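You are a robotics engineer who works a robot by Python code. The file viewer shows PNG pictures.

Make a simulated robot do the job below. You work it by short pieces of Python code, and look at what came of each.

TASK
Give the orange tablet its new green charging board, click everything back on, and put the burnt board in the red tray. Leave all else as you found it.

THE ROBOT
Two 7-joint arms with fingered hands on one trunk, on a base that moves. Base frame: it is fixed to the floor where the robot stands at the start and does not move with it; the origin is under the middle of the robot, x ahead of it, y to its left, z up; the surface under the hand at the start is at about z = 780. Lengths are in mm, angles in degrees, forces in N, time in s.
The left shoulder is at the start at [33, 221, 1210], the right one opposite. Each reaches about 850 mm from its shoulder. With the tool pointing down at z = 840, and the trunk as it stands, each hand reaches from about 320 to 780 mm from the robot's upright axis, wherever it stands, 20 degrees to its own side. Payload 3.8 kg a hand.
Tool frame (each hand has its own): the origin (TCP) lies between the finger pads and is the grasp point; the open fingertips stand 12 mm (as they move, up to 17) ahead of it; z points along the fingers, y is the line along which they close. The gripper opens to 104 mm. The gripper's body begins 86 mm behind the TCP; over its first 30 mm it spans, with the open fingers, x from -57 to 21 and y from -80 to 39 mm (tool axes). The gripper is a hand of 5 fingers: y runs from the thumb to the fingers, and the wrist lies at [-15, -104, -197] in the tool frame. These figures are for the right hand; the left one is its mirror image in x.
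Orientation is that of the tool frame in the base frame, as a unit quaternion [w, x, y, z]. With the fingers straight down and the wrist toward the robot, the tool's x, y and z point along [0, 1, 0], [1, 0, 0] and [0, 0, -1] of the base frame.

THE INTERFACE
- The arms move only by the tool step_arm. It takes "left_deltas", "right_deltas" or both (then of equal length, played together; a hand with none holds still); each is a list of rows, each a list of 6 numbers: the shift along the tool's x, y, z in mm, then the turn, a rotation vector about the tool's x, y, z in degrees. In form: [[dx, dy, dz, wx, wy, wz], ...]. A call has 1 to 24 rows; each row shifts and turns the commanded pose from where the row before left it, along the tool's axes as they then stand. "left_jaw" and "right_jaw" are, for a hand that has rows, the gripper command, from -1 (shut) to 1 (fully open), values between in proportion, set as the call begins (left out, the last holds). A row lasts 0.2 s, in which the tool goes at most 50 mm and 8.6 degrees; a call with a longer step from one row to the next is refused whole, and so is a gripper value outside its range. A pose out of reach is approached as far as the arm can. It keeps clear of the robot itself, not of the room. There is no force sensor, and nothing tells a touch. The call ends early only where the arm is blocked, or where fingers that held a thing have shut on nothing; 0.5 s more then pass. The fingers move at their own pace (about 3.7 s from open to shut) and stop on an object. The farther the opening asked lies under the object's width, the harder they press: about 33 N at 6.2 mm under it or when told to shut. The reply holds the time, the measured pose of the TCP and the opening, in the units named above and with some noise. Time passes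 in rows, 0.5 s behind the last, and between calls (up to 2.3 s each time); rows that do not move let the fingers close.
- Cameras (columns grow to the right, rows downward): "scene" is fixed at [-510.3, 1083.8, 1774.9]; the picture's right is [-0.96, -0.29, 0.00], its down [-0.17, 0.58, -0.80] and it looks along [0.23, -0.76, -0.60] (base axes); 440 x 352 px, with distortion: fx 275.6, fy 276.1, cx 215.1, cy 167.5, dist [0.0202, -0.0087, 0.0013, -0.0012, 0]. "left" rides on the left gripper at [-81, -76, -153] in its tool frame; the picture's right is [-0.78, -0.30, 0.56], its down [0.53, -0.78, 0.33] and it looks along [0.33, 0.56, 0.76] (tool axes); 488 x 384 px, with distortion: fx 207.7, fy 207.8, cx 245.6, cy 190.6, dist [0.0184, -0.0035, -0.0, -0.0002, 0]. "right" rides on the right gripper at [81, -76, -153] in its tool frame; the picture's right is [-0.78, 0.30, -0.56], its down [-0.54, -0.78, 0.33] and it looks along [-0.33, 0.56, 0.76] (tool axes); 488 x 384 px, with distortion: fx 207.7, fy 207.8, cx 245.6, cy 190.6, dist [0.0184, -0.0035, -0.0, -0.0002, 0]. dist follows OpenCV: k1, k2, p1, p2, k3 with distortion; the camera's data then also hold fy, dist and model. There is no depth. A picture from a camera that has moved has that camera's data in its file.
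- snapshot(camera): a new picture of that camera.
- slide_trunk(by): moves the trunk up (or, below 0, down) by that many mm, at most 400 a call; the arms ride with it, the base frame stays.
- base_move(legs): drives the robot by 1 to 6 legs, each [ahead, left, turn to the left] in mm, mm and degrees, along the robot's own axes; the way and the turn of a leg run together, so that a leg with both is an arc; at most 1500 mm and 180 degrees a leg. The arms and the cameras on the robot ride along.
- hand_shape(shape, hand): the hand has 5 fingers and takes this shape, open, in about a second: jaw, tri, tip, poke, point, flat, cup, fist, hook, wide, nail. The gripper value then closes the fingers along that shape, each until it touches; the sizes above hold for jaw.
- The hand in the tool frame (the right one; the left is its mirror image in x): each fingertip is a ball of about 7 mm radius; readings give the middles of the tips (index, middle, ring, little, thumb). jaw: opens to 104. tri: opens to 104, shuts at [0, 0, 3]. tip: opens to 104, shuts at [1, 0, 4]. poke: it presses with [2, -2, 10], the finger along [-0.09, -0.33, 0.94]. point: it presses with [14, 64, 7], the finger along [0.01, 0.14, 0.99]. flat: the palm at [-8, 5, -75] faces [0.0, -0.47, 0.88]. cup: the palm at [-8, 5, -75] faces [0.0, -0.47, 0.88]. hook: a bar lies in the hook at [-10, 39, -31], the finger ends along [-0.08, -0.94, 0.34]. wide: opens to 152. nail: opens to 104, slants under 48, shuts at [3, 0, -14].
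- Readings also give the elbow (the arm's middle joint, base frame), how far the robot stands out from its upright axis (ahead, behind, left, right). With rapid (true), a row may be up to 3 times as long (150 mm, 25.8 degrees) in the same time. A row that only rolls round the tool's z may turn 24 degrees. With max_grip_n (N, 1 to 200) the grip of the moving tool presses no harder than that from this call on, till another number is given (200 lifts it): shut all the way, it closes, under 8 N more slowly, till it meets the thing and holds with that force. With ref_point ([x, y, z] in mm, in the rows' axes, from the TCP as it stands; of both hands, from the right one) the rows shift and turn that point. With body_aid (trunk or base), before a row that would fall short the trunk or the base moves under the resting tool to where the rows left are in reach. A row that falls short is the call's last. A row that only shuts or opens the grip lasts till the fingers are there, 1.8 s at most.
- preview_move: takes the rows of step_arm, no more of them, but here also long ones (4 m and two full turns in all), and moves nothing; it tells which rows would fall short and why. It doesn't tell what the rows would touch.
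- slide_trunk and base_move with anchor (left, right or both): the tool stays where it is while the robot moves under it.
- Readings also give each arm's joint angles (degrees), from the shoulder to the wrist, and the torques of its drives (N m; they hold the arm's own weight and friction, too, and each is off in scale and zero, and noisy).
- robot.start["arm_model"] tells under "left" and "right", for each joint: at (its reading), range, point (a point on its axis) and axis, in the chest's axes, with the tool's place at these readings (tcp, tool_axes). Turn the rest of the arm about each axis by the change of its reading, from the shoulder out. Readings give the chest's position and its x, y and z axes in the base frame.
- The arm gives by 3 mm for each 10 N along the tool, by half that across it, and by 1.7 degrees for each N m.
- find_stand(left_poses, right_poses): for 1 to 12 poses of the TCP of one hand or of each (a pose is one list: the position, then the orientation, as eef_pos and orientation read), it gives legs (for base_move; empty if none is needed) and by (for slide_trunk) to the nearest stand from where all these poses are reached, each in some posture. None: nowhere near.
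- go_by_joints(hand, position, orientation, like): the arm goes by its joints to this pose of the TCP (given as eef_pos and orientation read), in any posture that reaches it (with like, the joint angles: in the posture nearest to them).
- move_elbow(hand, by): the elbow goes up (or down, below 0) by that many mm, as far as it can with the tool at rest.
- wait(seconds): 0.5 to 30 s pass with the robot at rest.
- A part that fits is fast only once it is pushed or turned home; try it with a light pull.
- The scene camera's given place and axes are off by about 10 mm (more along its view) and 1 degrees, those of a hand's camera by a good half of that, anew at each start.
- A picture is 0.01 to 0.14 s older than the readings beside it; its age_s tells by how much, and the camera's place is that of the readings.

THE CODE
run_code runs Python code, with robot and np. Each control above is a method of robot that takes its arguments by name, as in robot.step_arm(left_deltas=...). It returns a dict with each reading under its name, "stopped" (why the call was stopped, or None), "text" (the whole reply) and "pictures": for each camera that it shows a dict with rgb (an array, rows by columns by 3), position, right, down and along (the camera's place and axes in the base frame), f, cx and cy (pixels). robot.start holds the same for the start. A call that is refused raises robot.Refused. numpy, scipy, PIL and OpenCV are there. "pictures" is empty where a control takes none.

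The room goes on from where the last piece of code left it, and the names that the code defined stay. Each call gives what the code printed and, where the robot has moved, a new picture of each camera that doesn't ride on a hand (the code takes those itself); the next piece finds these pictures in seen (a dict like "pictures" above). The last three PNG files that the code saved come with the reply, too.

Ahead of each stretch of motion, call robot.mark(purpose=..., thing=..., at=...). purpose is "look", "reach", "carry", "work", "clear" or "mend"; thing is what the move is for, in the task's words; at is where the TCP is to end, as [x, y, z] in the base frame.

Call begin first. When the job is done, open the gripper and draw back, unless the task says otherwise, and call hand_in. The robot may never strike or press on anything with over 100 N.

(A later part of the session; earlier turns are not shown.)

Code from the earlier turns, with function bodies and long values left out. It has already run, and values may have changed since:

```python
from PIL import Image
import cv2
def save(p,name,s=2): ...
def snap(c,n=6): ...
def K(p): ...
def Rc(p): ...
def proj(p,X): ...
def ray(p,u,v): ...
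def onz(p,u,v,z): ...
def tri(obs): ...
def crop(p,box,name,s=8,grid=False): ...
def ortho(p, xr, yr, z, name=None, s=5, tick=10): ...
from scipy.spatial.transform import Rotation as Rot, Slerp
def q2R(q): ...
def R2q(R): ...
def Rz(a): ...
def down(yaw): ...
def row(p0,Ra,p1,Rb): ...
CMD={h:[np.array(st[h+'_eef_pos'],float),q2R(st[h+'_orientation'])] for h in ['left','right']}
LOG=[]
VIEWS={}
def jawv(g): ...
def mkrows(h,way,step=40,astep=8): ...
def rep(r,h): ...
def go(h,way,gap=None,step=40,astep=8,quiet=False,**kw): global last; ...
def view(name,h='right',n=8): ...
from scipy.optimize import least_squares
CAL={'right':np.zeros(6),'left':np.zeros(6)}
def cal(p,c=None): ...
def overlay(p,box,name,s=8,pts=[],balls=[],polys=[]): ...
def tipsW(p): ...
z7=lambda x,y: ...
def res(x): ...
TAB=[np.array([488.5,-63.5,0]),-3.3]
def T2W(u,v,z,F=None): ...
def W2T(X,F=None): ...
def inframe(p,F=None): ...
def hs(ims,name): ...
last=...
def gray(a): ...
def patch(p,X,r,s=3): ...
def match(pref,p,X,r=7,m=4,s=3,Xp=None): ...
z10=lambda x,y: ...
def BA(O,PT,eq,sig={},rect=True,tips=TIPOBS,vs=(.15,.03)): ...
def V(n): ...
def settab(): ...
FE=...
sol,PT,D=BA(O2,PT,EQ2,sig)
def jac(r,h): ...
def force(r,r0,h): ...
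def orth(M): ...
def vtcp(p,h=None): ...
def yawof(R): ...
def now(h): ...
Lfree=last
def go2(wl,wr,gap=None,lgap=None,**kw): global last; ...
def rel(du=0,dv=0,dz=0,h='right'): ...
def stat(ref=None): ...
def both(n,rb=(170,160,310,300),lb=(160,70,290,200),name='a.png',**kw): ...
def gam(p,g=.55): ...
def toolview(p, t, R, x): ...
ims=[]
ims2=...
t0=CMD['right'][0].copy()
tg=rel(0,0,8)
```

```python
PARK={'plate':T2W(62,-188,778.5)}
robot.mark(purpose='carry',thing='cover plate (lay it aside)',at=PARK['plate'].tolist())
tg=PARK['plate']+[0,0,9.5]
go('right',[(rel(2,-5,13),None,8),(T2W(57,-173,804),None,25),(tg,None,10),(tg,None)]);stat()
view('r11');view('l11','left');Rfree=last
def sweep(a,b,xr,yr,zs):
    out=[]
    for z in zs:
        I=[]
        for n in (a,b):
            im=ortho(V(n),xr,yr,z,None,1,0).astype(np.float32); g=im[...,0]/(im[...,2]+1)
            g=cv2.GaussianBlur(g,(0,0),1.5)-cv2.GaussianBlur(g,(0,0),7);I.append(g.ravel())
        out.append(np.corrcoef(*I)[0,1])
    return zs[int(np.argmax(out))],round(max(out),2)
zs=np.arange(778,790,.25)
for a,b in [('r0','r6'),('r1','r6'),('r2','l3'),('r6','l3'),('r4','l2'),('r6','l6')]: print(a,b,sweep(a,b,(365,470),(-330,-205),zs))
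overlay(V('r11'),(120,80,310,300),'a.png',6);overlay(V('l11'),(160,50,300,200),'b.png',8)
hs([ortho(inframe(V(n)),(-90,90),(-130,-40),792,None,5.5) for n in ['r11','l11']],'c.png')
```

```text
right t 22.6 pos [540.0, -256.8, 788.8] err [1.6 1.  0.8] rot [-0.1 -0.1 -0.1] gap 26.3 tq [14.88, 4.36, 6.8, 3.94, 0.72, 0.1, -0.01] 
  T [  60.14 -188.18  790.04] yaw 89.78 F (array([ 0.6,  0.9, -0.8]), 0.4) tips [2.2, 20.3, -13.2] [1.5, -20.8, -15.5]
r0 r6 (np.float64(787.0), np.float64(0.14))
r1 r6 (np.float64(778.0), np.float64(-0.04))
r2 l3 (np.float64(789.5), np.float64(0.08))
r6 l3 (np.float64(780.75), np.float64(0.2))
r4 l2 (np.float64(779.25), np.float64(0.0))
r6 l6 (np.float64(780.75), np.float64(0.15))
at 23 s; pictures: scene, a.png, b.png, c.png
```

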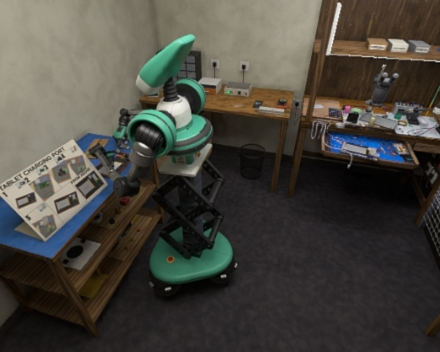

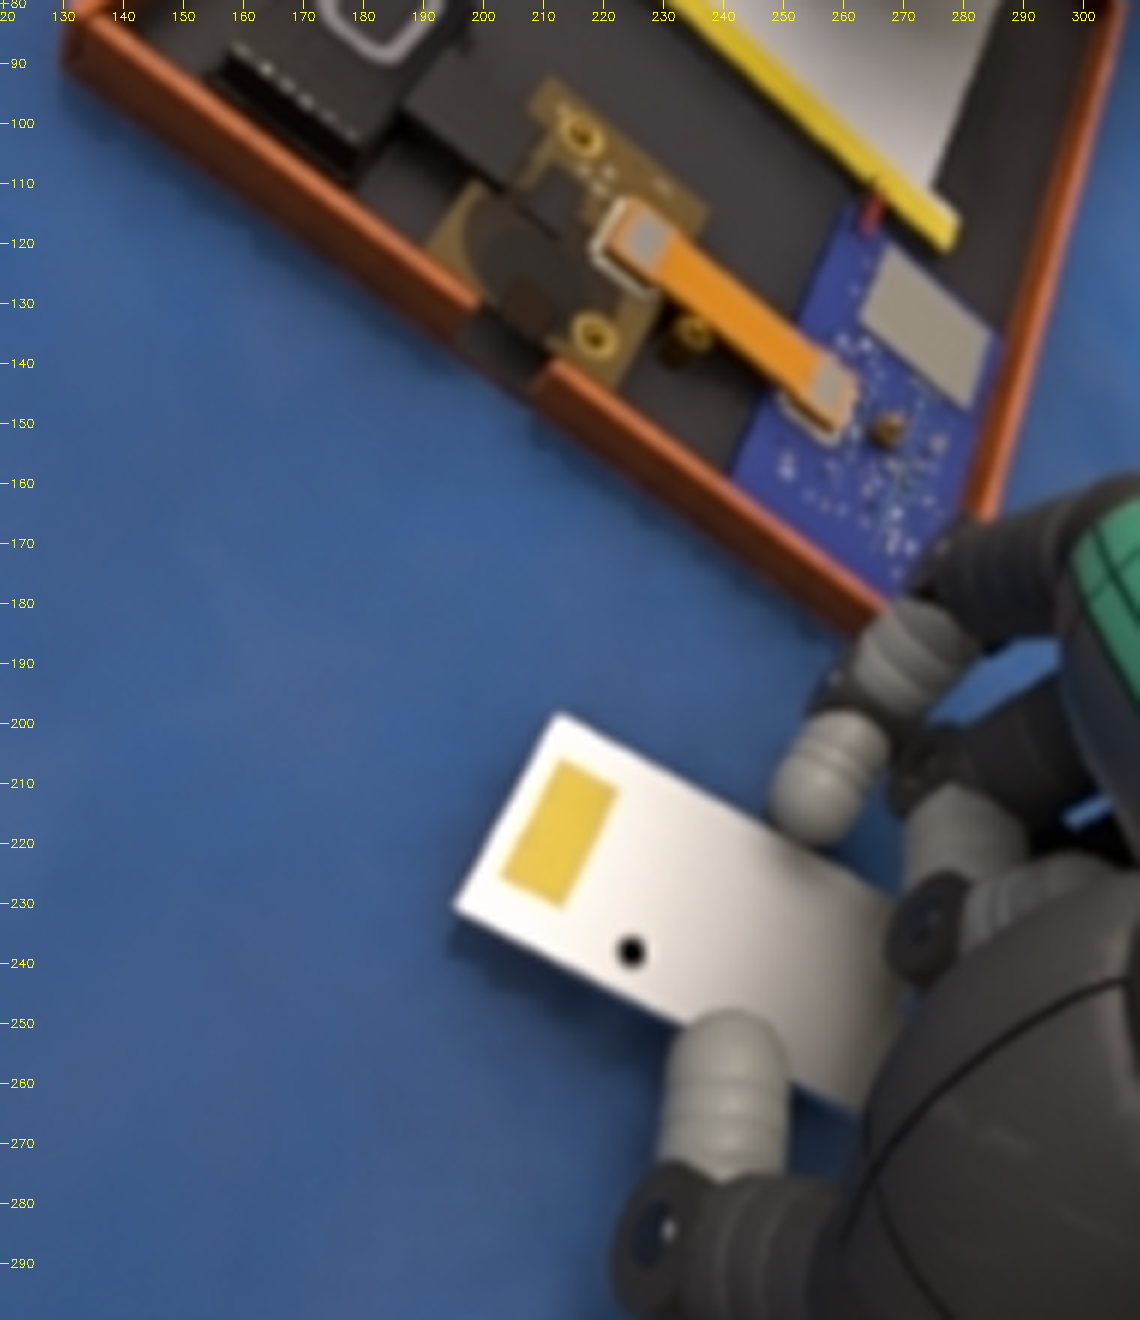

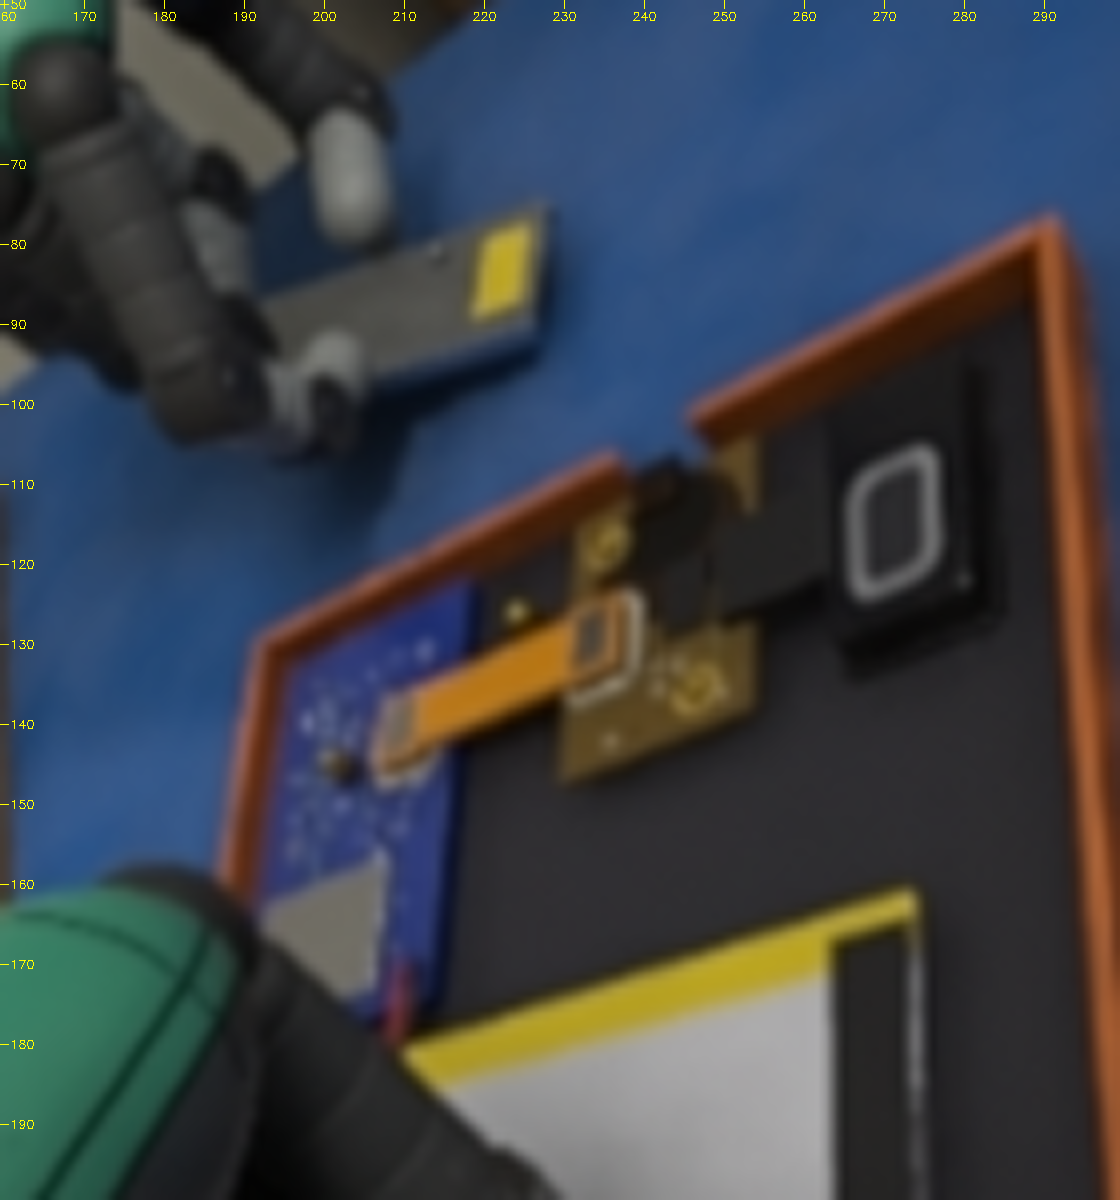

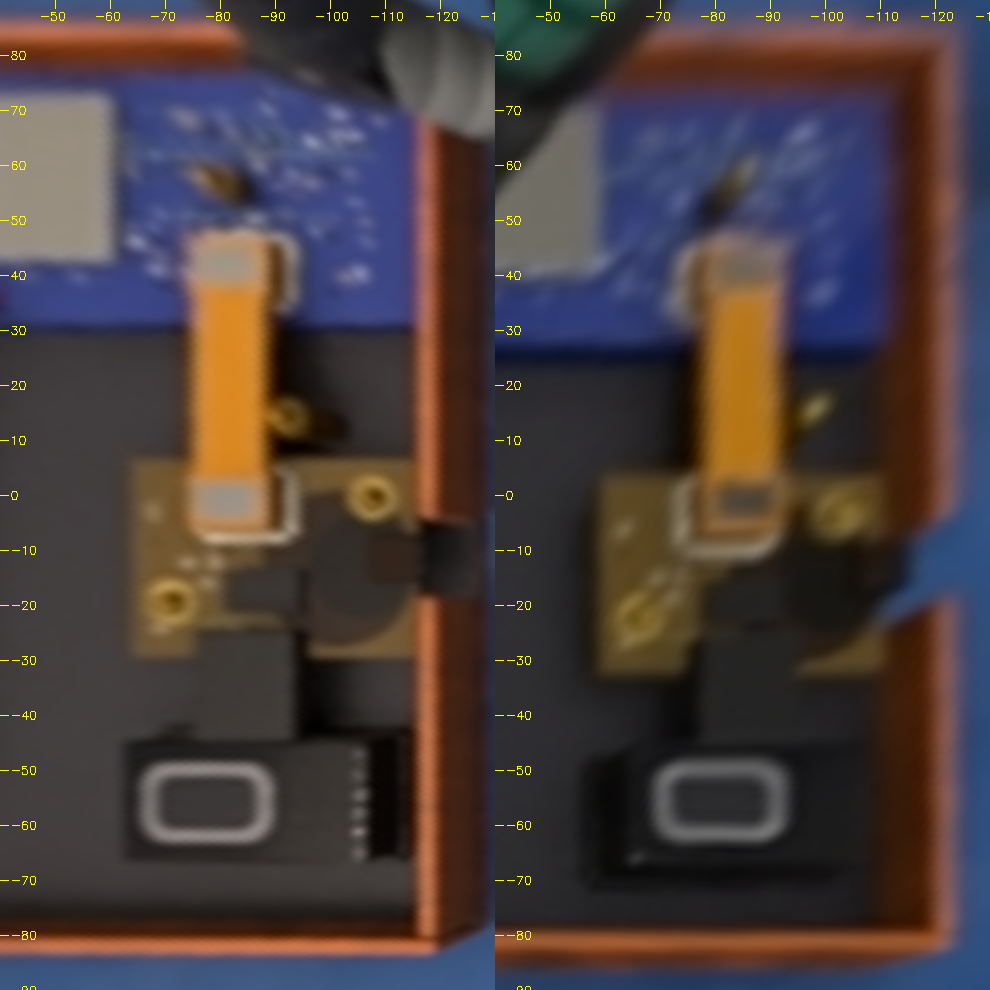

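```python
tg=rel(0,0,-11.5)
go('right',[(tg,None,3),(tg,None)]);stat();both('12',lb=(160,50,290,180),name='a.png')
```

```text
right t 23.9 pos [539.5, -258.7, 778.0] err [ 1.1 -0.9  1.5] rot [-0.2 -0.1 -0.1] gap 26.3 tq [14.8, 4.51, 6.79, 4.29, 0.82, 0.05, 0.01] 
  T [  62.33 -187.75  778.23] yaw 89.83 F (array([ 0.3, -0.2, -0.5]), -0.7) tips [2.2, 20.3, -13.2] [1.5, -20.8, -15.5]
at 24 s; pictures: scene, a.png
```

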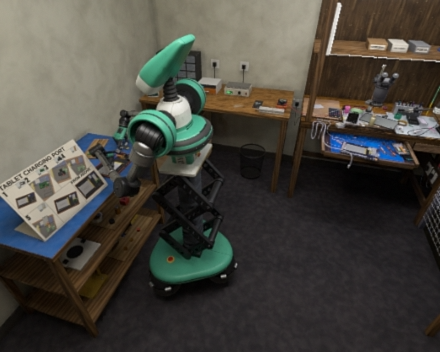

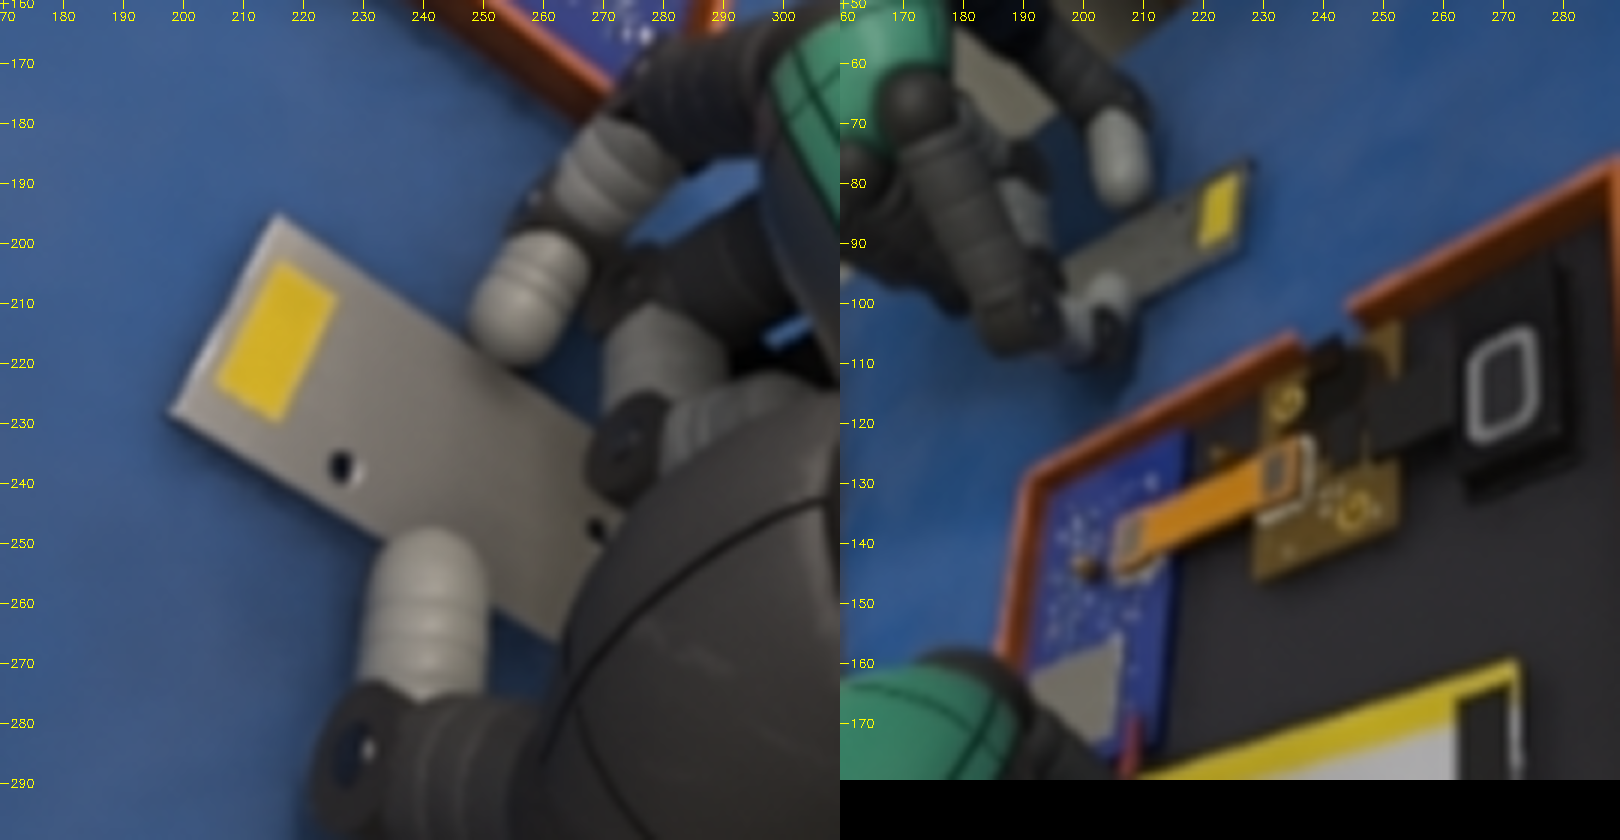

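```python
for r in LOG[-7:]: print(r['time'],r['left_eef_pos'],r['left_orientation'],r['left_joint angles'],r['chest position'],force(r,Lfree,'left'),r['left_fingertips'][0])
zr=793.1;zb=789.4;zy=790.6
FT={k:(PT[k],FE[k][1],'r2') for k in ['ag1','ag2','oval','t1','t2','t3','t4','can']}
FT.update({'n1':(T2W(-5,-119.7,zr),3.5,'r4'),'n2':(T2W(-19,-119.7,zr),3.5,'r4'),'b1':(T2W(-29.5,-61.7,zb),5,'r4'),'b2':(T2W(-29.5,-114,zb),3.5,'r4'),'yn':(T2W(-54,-19,zy),6,'r4'),'yf':(T2W(54,-19,zy),6,'r4'),'c1':(T2W(42,-59.5,zy),4,'r2'),'c2':(T2W(42,-35,zy),3.5,'r2')})
def loc(n,feats=None,thr=.85,verbose=True,m=4,pri=(1.5,.25)):
    p=VIEWS[n];c=CAL[p['hand']];d=np.zeros(6)
    for it in range(2):
        q=cal(p,c+d);obs={}
        for k in (feats or FT):
            X,r,ref=FT[k];u=proj(q,X)[0]
            if not(10<u[0]<478 and 10<u[1]<374) or (X-q['position'])@q['along']<50: continue
            uv,mx=match(V(ref),q,X,r,m if it==0 else 2)
            if mx>thr: obs[k]=uv
        if len(obs)<2: print('loc failed',n,list(obs));return
        Xs=np.array([FT[k][0] for k in obs]);U=np.array(list(obs.values()))
        f=lambda d:np.r_[((proj(cal(p,c+d),Xs)-U)/.2).ravel(),d[:3]/pri[0],d[3:]/pri[1]]
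        d=least_squares(f,d,loss='soft_l1',f_scale=1.5).x
    D[n]=d;q=cal(p,c+d)
    if verbose: print(n,'shift',Rz(TAB[1]).T@(q['position']-cal(p)['position']),'rot',d[3:],{k:round(float(e),1) for k,e in zip(obs,np.linalg.norm(proj(q,Xs)-U,axis=1))})
def ltcp(n):
    # tool pose from the located camera
    p=VIEWS[n];t,R=vtcp(p);a=cal(p);b=V(n);M=Rc(b).T@Rc(a);return b['position']+M@(t-a['position']),M@R
for n in ['r5','r6','r7','r9','r10','r11','r12','l4','l6','l9','l11','l12']:
    loc(n);print('    tcp read',W2T(VIEWS[n]['tcp']),'cam',W2T(vtcp(VIEWS[n])[0]),'loc',W2T(ltcp(n)[0]),'cmd',W2T(VIEWS[n]['cmd'][0]))
```

```text
13.8 [463.0, -11.5, 800.6] [0.002, 0.985, 0.173, 0.0] [27.3, 12.9, -34.9, 90.6, 45.0, -71.5, -36.3] [-7.4, 1.0, 1213.4] (array([-1.1,  2.1,  8.9]), 6.2) [-1.5, 0.8, 2.7]
16.1 [462.9, -11.5, 801.0] [0.002, 0.985, 0.173, 0.0] [27.3, 12.9, -34.9, 90.7, 45.1, -71.6, -36.3] [-7.6, 1.0, 1213.4] (array([-1.6,  2.5,  9.2]), 6.0) [-2.1, 0.9, 3.3]
17.4 [463.2, -11.9, 801.0] [0.002, 0.985, 0.173, 0.0] [27.4, 12.9, -34.9, 90.6, 45.1, -71.6, -36.4] [-7.6, 0.8, 1213.4] (array([-2.2,  1. ,  9.2]), 7.2) [-2.1, 0.9, 3.3]
18.7 [463.1, -11.8, 801.1] [0.002, 0.985, 0.173, 0.0] [27.4, 12.9, -34.9, 90.6, 45.1, -71.6, -36.4] [-7.7, 1.0, 1213.4] (array([-2. ,  1.8,  9.1]), 6.4) [-2.1, 0.9, 3.3]
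20.1 [462.5, -11.1, 799.8] [0.002, 0.985, 0.173, 0.0] [27.4, 12.8, -34.9, 90.5, 45.1, -71.5, -36.4] [-7.5, 0.8, 1213.5] (array([-0.8,  0.3,  7.7]), 7.0) [-2.1, 0.9, 3.3]
22.6 [463.9, -11.6, 797.9] [0.001, 0.985, 0.174, 0.0] [27.3, 12.8, -35.0, 90.3, 45.0, -71.3, -36.5] [-6.3, 0.4, 1213.6] (array([ 0. , -0.5,  4.2]), 4.7) [-4.5, -6.7, 0.1]
23.9 [463.0, -11.4, 796.4] [0.0, 0.985, 0.173, -0.001] [27.3, 12.9, -35.0, 90.3, 45.0, -71.5, -36.4] [-6.5, 0.4, 1213.6] (array([-0.4,  0.3,  2.5]), 2.0) [-4.2, -7.6, -1.0]
r5 shift [ 0.3  -0.55  0.14] rot [-0.14  0.08 -0.02] {'ag1': 0.1, 'ag2': 0.1, 'oval': 0.1, 't2': 0.0, 't3': 0.8, 't4': 0.1, 'can': 0.1, 'n1': 0.2, 'n2': 0.0, 'b1': 0.1, 'b2': 0.1, 'yn': 0.1, 'yf': 0.1, 'c1': 0.3, 'c2': 0.2}
    tcp read [ 20.1  -81.73 866.5 ] cam [ 19.79 -81.43 865.53] loc [ 19.65 -81.65 865.59] cmd [ 21.33 -80.65 865.  ]
r6 shift [ 0.66 -0.34 -1.18] rot [-0.12  0.16  0.01] {'ag1': 0.2, 'ag2': 0.3, 'oval': 0.1, 't1': 0.2, 't2': 0.1, 't3': 0.1, 'n1': 0.0, 'n2': 0.0, 'b1': 0.2, 'b2': 0.1, 'yn': 0.2, 'c1': 1.0}
    tcp read [ 30.47 -82.34 798.5 ] cam [ 29.59 -83.33 799.5 ] loc [ 29.67 -83.47 798.1 ] cmd [ 30.36 -82.91 800.  ]
r7 shift [ 0.23 -0.48 -0.44] rot [-0.18  0.15 -0.01] {'ag1': 0.1, 'ag2': 0.3, 'oval': 0.1, 't1': 0.1, 't2': 0.1, 't3': 0.1, 'n1': 0.1, 'n2': 0.1, 'b1': 0.2, 'b2': 0.1, 'yn': 0.1, 'c1': 0.7}
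    tcp read [ 30.1  -81.26 786.8 ] cam [ 29.22 -82.04 786.64] loc [ 28.8  -82.14 786.03] cmd [ 30.36 -82.91 785.8 ]
r9 shift [ 0.52  0.14 -1.26] rot [-0.11  0.07 -0.16] {'ag1': 0.1, 'ag2': 0.2, 'oval': 0.2, 't1': 0.1, 't2': 0.1, 't3': 0.1, 'n1': 0.1, 'n2': 0.1, 'b1': 0.2, 'b2': 0.1, 'yn': 0.2, 'c1': 1.6}
    tcp read [ 29.35 -83.62 784.1 ] cam [ 28.67 -83.87 786.11] loc [ 28.75 -83.52 784.71] cmd [ 30.36 -83.91 783.3 ]
r10 shift [-0.31  1.49 -0.87] rot [ 0.05  0.14 -0.07] {'ag1': 0.1, 'ag2': 0.1, 'oval': 0.2, 't1': 0.0, 't2': 0.1, 't3': 0.1, 'n1': 0.1, 'n2': 0.1, 'b1': 0.2, 'b2': 0.0, 'yn': 0.1}
    tcp read [ 28.9  -82.84 791.  ] cam [ 28.74 -84.23 792.55] loc [ 28.11 -83.04 791.37] cmd [ 30.36 -83.91 791.3 ]
r11 shift [-0.36 -0.06 -1.95] rot [-0.28  0.06 -0.15] {'ag1': 0.1, 'oval': 0.2, 't2': 0.1, 't3': 0.1, 't4': 0.2, 'can': 0.1, 'b1': 0.0, 'yn': 0.4, 'yf': 0.3, 'c1': 0.5, 'c2': 0.3}
    tcp read [  63.54 -186.86  788.8 ] cam [  60.14 -188.18  790.04] loc [  59.11 -187.5   788.06] cmd [  62. -188.  788.]
r12 shift [-0.98 -0.89 -1.24] rot [-0.2   0.06 -0.22] {'oval': 0.3, 't2': 0.1, 't3': 0.1, 't4': 0.2, 'can': 0.1, 'b1': 0.0, 'yn': 0.4, 'yf': 0.3, 'c1': 0.3, 'c2': 0.2}
    tcp read [  63.16 -188.79  778.  ] cam [  62.33 -187.75  778.23] loc [  60.76 -188.14  776.9 ] cmd [  62.  -188.   776.5]
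l4 shift [-1.66  1.21 -0.66] rot [ 0.02 -0.04  0.17] {'oval': 0.2, 't1': 0.1, 't2': 0.2, 'b1': 0.5, 'yn': 0.3, 'c1': 0.3, 'c2': 0.3}
    tcp read [-29.22  52.97 799.  ] cam [-27.84  51.81 799.42] loc [-29.7   53.07 798.6 ] cmd [-30.67  52.17 797.  ]
l6 shift [-0.91  1.2  -0.55] rot [-0.11  0.    0.13] {'oval': 0.1, 't1': 0.1, 't2': 0.1, 'b1': 0.5, 'yn': 0.3, 'c1': 0.5, 'c2': 0.3}
    tcp read [-29.45  53.36 799.2 ] cam [-28.67  52.37 799.14] loc [-29.69  53.21 798.6 ] cmd [-30.67  52.17 794.5 ]
l9 shift [-1.16  1.64 -0.74] rot [-0.21  0.06  0.12] {'ag1': 0.2, 'oval': 0.2, 't1': 0.1, 't2': 0.2, 'b1': 0.5, 'yn': 0.3, 'c2': 0.2}
    tcp read [-29.59  52.45 801.1 ] cam [-28.82  52.55 799.58] loc [-29.92  53.51 799.04] cmd [-30.67  52.17 794.5 ]
l11 shift [ 0.19  0.05 -0.63] rot [-0.09 -0.05  0.1 ] {'oval': 0.0, 't1': 0.1, 't2': 0.1, 'b1': 0.5, 'b2': 0.5, 'yn': 0.4, 'c1': 0.7, 'c2': 0.3}
    tcp read [-28.8  52.7 797.9] cam [-29.52  53.01 797.56] loc [-29.54  52.76 796.85] cmd [-30.67  52.17 794.5 ]
l12 shift [ 0.77  1.49 -1.16] rot [ 0.01 -0.04  0.15] {'oval': 0.1, 't1': 0.1, 't2': 0.1, 'b1': 0.7, 'yn': 0.3, 'c1': 0.6, 'c2': 0.3}
    tcp read [-29.71  52.84 796.4 ] cam [-31.02  52.21 797.11] loc [-30.44  53.72 795.81] cmd [-30.67  52.17 794.5 ]
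at 24 s; pictures: none, as the robot has not moved
```

```python
from scipy.ndimage import map_coordinates
for k in ['c1']: FT.pop(k,None)
def occl(p,X,ref):
    # rough mask of the right hand's fingers, as capsules
    t,R=ltcp(ref);T=VIEWS[ref]['tips'];caps=[]
    caps+=[(T[4],T[4]+[0,-21,-10],8.5),(T[4]+[0,-21,-10],np.array([0,-35,-70.]),13),(np.array([0,-35,-55.]),np.array([0,-35,-95.]),21)]
    caps+=[(T[0],T[0]+[0,17,-8],8.3),(T[0]+[0,17,-8],T[0]+[0,27,-28],11),(T[0]+[0,27,-28],np.array([5,25,-85.]),12)]
    caps+=[(T[1],T[1]+[-3,4,15],10),(T[1]+[-3,4,15],T[1]+[-3,28,15],11),(T[2],T[2]+[-3,4,17],10),(T[2]+[-3,4,17],T[2]+[-3,28,17],11)]
    o=R.T@(p['position']-t);Xt=(np.atleast_2d(X)-t)@R;d=Xt-o;L=np.linalg.norm(d,axis=1);d/=L[:,None];m=np.zeros(len(Xt),bool)
    for a,b,r in caps:
        for s in np.linspace(0,1,8):
            c=a+(b-a)*s-o;al=d@c;m|=(np.linalg.norm(c-d*al[:,None],axis=1)<r)&(al<L+3)
    return m
def edgepts(p,A,B,sr=2.,ref=None,thr=5):
    a,b=proj(p,[A,B]);L=np.linalg.norm(b-a)
    if L<4: return np.zeros((0,2)),np.zeros(0),np.zeros(2)
    s=np.linspace(1.5/L,1-1.5/L,max(2,int(L/1.5)));X=A+(B-A)*s[:,None]
    if ref: k=~occl(p,X,ref);X=X[k];s=s[k]
    if len(X)==0: return np.zeros((0,2)),np.zeros(0),np.zeros(2)
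    U=proj(p,X);n=np.array([-(b-a)[1],(b-a)[0]])/L;o=np.arange(-sr-.5,sr+.501,.05)
    G=U[:,None,:]+o[None,:,None]*n
    if 'spl' not in p:
        from scipy.ndimage import spline_filter
        p['spl']=[spline_filter(p['rgb'][...,c].astype(float)) for c in range(3)]
    I=np.stack([map_coordinates(p['spl'][c],[G[...,1],G[...,0]],prefilter=False,mode='nearest') for c in range(3)],-1)
    g=np.linalg.norm(I[:,20:]-I[:,:-20],axis=-1);j=g.argmax(1);ok=(j>0)&(j<g.shape[1]-1)&(g.max(1)>thr)
    w=np.clip(g-.7*g.max(1,keepdims=True),0,None)*(np.abs(np.arange(g.shape[1])[None]-j[:,None])<24);off=(w*o[10:-10]).sum(1)/(w.sum(1)+1e-9)
    return (U+off[:,None]*n)[ok],s[ok],n
def fitm(fun,x0,views,pri,iters=(3,2,1.5),mask=True,use=None):
    x=np.array(x0,float);ps={n:V(n) for n in views};x00=x.copy()
    for sr in iters:
        S=fun(x);ob=[]
        for n,p in ps.items():
            for i,(A,B) in enumerate(S):
                if use and n in use and i not in use[n]: continue
                U,s,nn=edgepts(p,A,B,sr,('r'+n[1:]) if mask else None)
                if len(U): ob.append((n,i,U,s,nn))
        def f(x):
            S=fun(x);return np.r_[np.concatenate([((proj(ps[n],S[i][0]+(S[i][1]-S[i][0])*s[:,None])-U)@nn)/.3 for n,i,U,s,nn in ob]),(x-x00)/pri]
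        so=least_squares(f,x,loss='cauchy',f_scale=1.5);x=so.x
    return x,np.sqrt(np.diag(np.linalg.pinv(so.jac.T@so.jac))),round(float(np.median(np.abs(so.fun))*.3),2),len(so.fun)
def rect(u0,u1,v0,v1,z):
    c=[np.array(a,float) for a in [(u0,v0,z),(u1,v0,z),(u1,v1,z),(u0,v1,z)]];return [(c[i],c[(i+1)%4]) for i in range(4)]
def toW(S): return [(T2W(*a),T2W(*b)) for a,b in S]
def posed(S,c,x):
    R=Rot.from_rotvec(x[3:6],degrees=True).as_matrix();return [(T2W(*(R@(a-c)+x[:3])),T2W(*(R@(b-c)+x[:3]))) for a,b in S]
f=lambda x:toW(rect(*x[:4],x[8])+rect(*x[4:8],x[9]))
x,sd,e,n=fitm(f,[-11.3,61.8,-99.8,-67.3,-7.7,2.3,-93.5,-73.5,794.4,794.4],['r6','r7','l6','l9','r4','l4'],np.ones(10)*5);print('plate',x,sd,e,n)
MOD={'plate':(rect(*x[:4],x[8])+rect(*x[4:8],x[9]),np.array([(x[0]+x[1])/2,(x[2]+x[3])/2,x[8]]))}
def pose(part,n,x0,views=None,pri=(5,5,5,10,10,10),show=None,**kw):
    S,c=MOD[part];x,sd,e,m=fitm(lambda x:posed(S,c,x),x0,views or ['r'+n,'l'+n],np.array(pri,float),**kw)
    t,R=ltcp('r'+n);print(part,n,'pose',x,'sd',sd,e,m,'| off home',x[:3]-c,'| in tool',R.T@(T2W(*x[:3])-t))
    if show:
        ims=[]
        for v in (views or ['r'+n,'l'+n]):
            u=proj(V(v),T2W(*x[:3]))[0];w=56 if v[0]=='r' else 42;x0_=int(np.clip(u[0]-w,0,488-2*w));y0_=int(np.clip(u[1]-w,0,384-2*w))
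            ims.append(overlay(V(v),(x0_,y0_,x0_+2*w,y0_+2*w),None,6 if v[0]=='r' else 8,polys=[np.array(s) for s in posed(S,c,x)]))
        hs(ims,show)
    return x
c=MOD['plate'][1];print(c)
x9=pose('plate','9',np.r_[c,0,0,0]);d=x9[:3]-W2T(ltcp('r9')[0])
loc('l10',verbose=False);pose('plate','10',np.r_[W2T(ltcp('r10')[0])+d,0,0,0])
pose('plate','11',np.r_[W2T(ltcp('r11')[0])+d,0,-5,0],show='a.png');pose('plate','12',np.r_[W2T(ltcp('r12')[0])+d,0,0,-2],show='b.png')
f=lambda x:toW(rect(*x[:4],x[4]))
x,sd,e,n=fitm(f,[-7,46,-90,-76,793.2],['r11','r12','l11','l12'],np.ones(5)*5,iters=(1.5,1.2,1.2));print('flex',x,sd,e,n)
hs([ortho(inframe(V(n)),(-30,70),(-110,-60),x[4],None,7.5) for n in ['r11','r12','l11','l12']],'c.png')
```

```text
plate [ -11.61   61.44 -100.1   -67.54   -8.31    1.81  -93.84  -73.73  794.16  794.77] [0.04 0.14 0.03 0.04 0.05 0.06 0.07 0.07 0.05 0.09] 0.12 688
[ 24.91 -83.82 794.16]
plate 9 pose [ 24.94 -83.94 794.48  -0.83  -0.5   -0.21] sd [0.05 0.05 0.08 0.21 0.19 0.12] 0.07 206 | off home [ 0.03 -0.13  0.32] | in tool [ 3.83 -0.41 -9.76]
plate 10 pose [ 24.31 -83.28 800.52  -0.05  -2.07  -0.3 ] sd [0.05 0.06 0.09 0.23 0.23 0.15] 0.09 210 | off home [-0.6   0.54  6.37] | in tool [ 3.81 -0.24 -9.14]
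plate 11 pose [  55.43 -187.55  795.71   -0.28  -11.31   -2.62] sd [0.05 0.06 0.09 0.27 0.24 0.14] 0.1 184 | off home [  30.52 -103.74    1.56] | in tool [ 3.69 -0.07 -7.65]
plate 12 pose [  56.82 -188.18  785.71   -0.26   -0.98   -2.52] sd [0.05 0.05 0.08 0.22 0.21 0.13] 0.07 185 | off home [  31.9  -104.36   -8.45] | in tool [ 3.96 -0.05 -8.81]
flex [ -9.66  45.84 -90.48 -76.86 793.05] [0.19 0.12 0.07 0.07 0.04] 0.2 253
at 24 s; pictures: a.png, b.png, c.png
```

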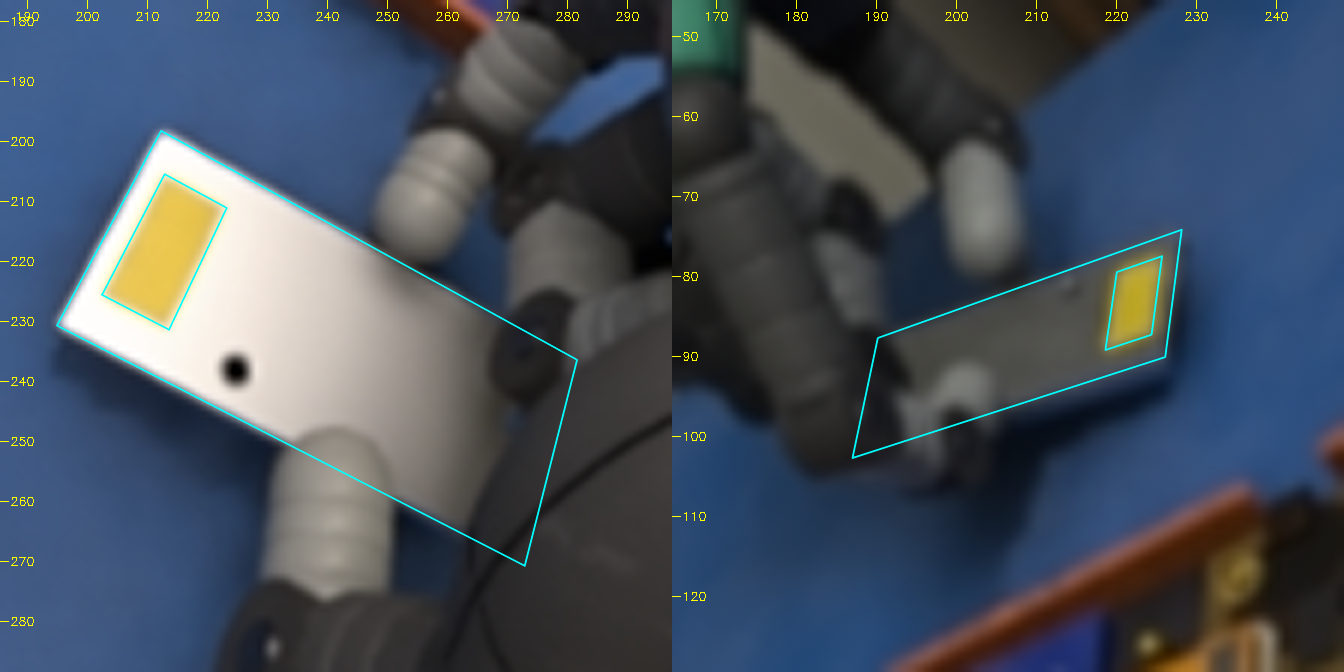

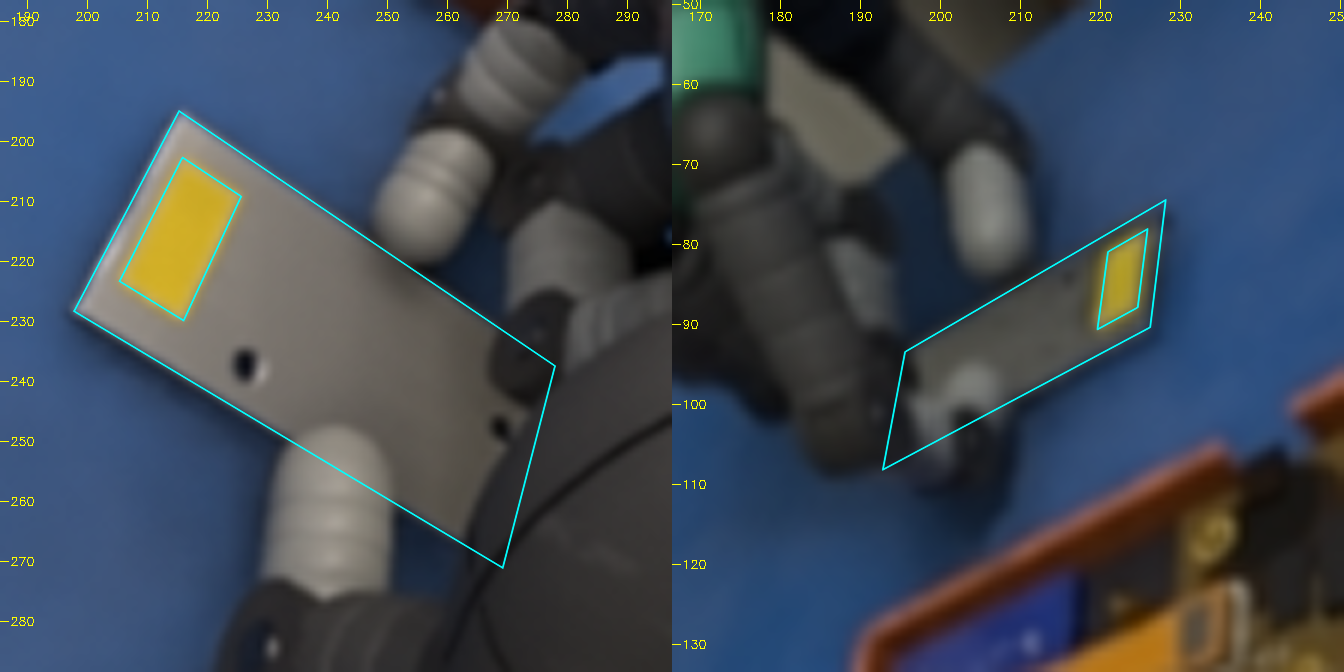

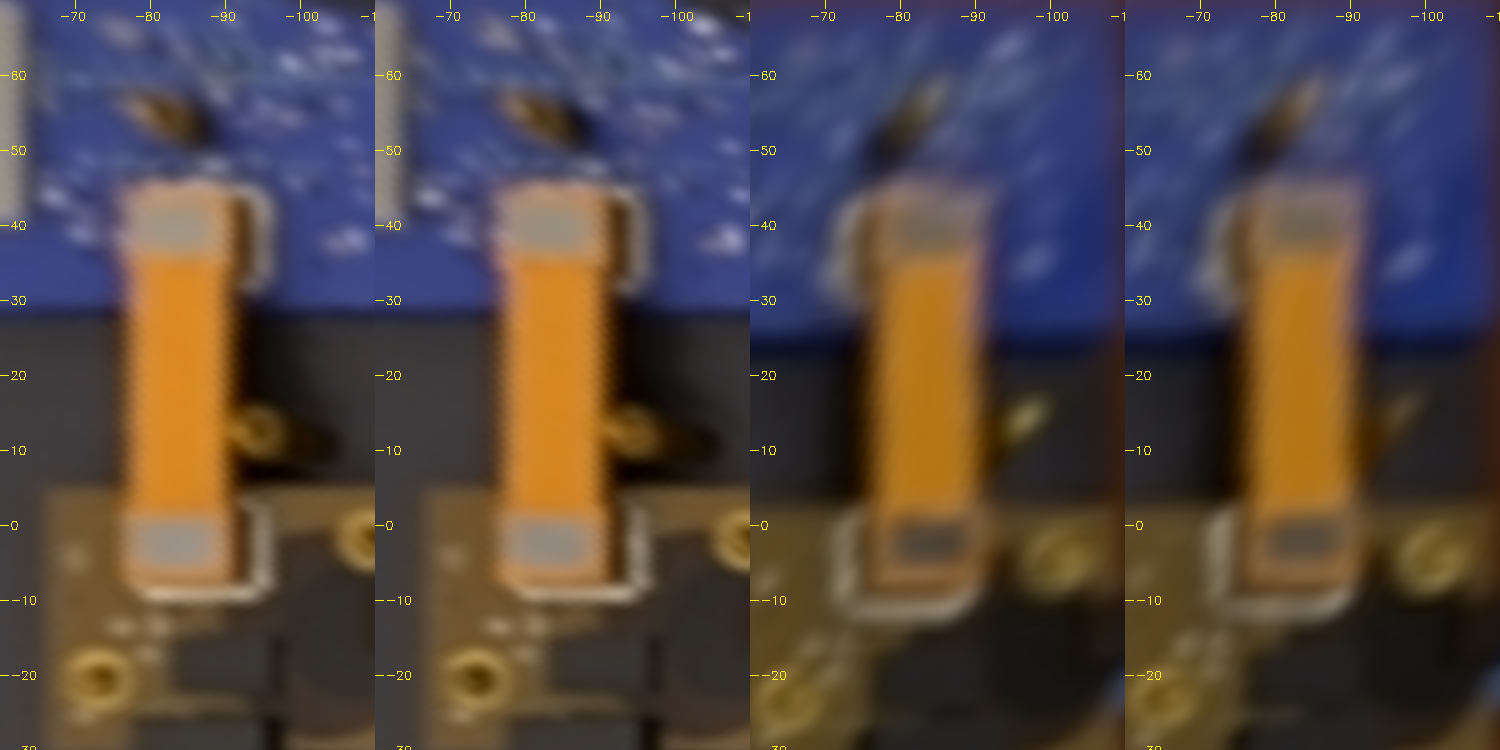

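```python
def Rx(a): return Rot.from_euler('x',a,degrees=True).as_matrix()
def Ry(a): return Rot.from_euler('y',a,degrees=True).as_matrix()
robot.mark(purpose='clear',thing='cover plate',at=rel(0,0,20).tolist())
tg=rel(0,0,-.6)
go('right',[(tg,None),(tg,None)],gap=37);stat()
PARK['plate']=tg
robot.mark(purpose='reach',thing='orange flex cable of the tablet',at=T2W(25,-83.7,781.5).tolist())
RL=down(-70)@Rx(-14)
go2([([462,-13,808],None,6),([462,-32,810],RL,10)],[(rel(0,0,12),None,12),(T2W(55,-170,806),None,25),(T2W(38,-120,810),None,30)])
view('r13');view('l13','left');Lfree=last
tg=T2W(26,-84.2,795)
go2([([462,-32,802],None,8),([462,-32,796],None,2)],[(T2W(28,-90,803),None,35),(tg,None,5),(tg,None)],gap=21);stat();Rfree=last
print(force(last,Lfree,'left'),last['left_fingertips'][0])
both('14',lb=(170,70,310,210))
for n in ['r13','l13','r14','l14']: loc(n)
print(W2T(ltcp('r14')[0]))
hs([ortho(inframe(V(n)),(-30,70),(-110,-60),793,None,7.5) for n in ['r13','r14','l13','l14']],'c.png')
save(VIEWS['r13'],'b.png',2.5)
```

```text
right t 25.4 pos [538.0, -257.9, 777.1] err [-0.4 -0.1  1.2] rot [-0.2 -0.2 -0.1] gap 37.1 tq [14.74, 3.76, 6.82, 4.11, 0.78, 0.03, 0.03] 
  T [  61.01 -187.1   777.46] yaw 89.8 F (array([ 0.3, -0.5,  0.1]), -0.4) tips [2.1, 25.2, -14.8] [1.5, -25.5, -15.6]
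left t 26.9 pos [462.9, -31.3, 809.1] err [ 0.9  0.7 -0.9] rot [-0.2 -0.3 -0.1] gap 0.0 tq [11.48, -1.57, 2.1, 7.45, 0.49, 0.77, -0.05] 
right t 26.9 pos [520.6, -187.5, 810.1] err [1.6 0.9 0.1] rot [-0.2 -0.2 -0.1] gap 37.1 tq [13.78, 3.39, 8.05, 3.72, 0.82, 0.14, -0.05] 
left t 28.4 pos [462.2, -31.7, 798.7] err [0.2 0.3 2.7] rot [-0.2 -0.3 -0. ] gap 0.0 tq [9.26, -0.87, 1.33, 6.3, 0.3, 0.1, 0.01] 
right t 28.4 pos [510.2, -151.3, 795.2] err [0.8 0.6 0.2] rot [-0.2 -0.1 -0.1] gap 21.3 tq [14.2, 3.03, 7.77, 4.27, 0.74, 0.21, 0.04] 
  T [ 24.01 -84.6  795.43] yaw 89.81 F (array([-0.4, -0.6, -0. ]), -0.7) tips [3.5, 17.2, -12.9] [1.5, -18.5, -14.6]
(array([ 2. , -0.7,  2.6]), 3.9) [-1.5, -1.3, 3.4]
r13 shift [-1.87 -0.09  0.29] rot [-0.01  0.06 -0.04] {'ag1': 0.2, 'oval': 0.2, 't1': 0.2, 't2': 0.1, 't3': 0.1, 't4': 0.4, 'n1': 0.4, 'n2': 0.2, 'b1': 0.0, 'b2': 0.5, 'yn': 0.2, 'yf': 0.3, 'c2': 0.2}
l13 shift [-0.71 -0.13 -0.11] rot [-0.19  0.01  0.12] {'oval': 0.3, 't1': 0.0, 't2': 0.1, 't3': 0.1, 'b1': 0.5, 'yn': 0.2}
r14 shift [ 0.84  0.21 -0.37] rot [-0.1  -0.01  0.05] {'ag1': 0.2, 'oval': 0.1, 't2': 0.0, 'n1': 0.1, 'n2': 0.1, 'b1': 0.1, 'b2': 0.1, 'yn': 0.1}
l14 shift [ 0.22  0.06 -1.48] rot [-0.22  0.09  0.1 ] {'oval': 0.2, 't1': 0.1, 't2': 0.1, 't3': 0.0, 'b1': 0.6, 'yn': 0.3}
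[ 24.75 -84.07 795.14]
at 28 s; pictures: scene, a.png, c.png, b.png
```

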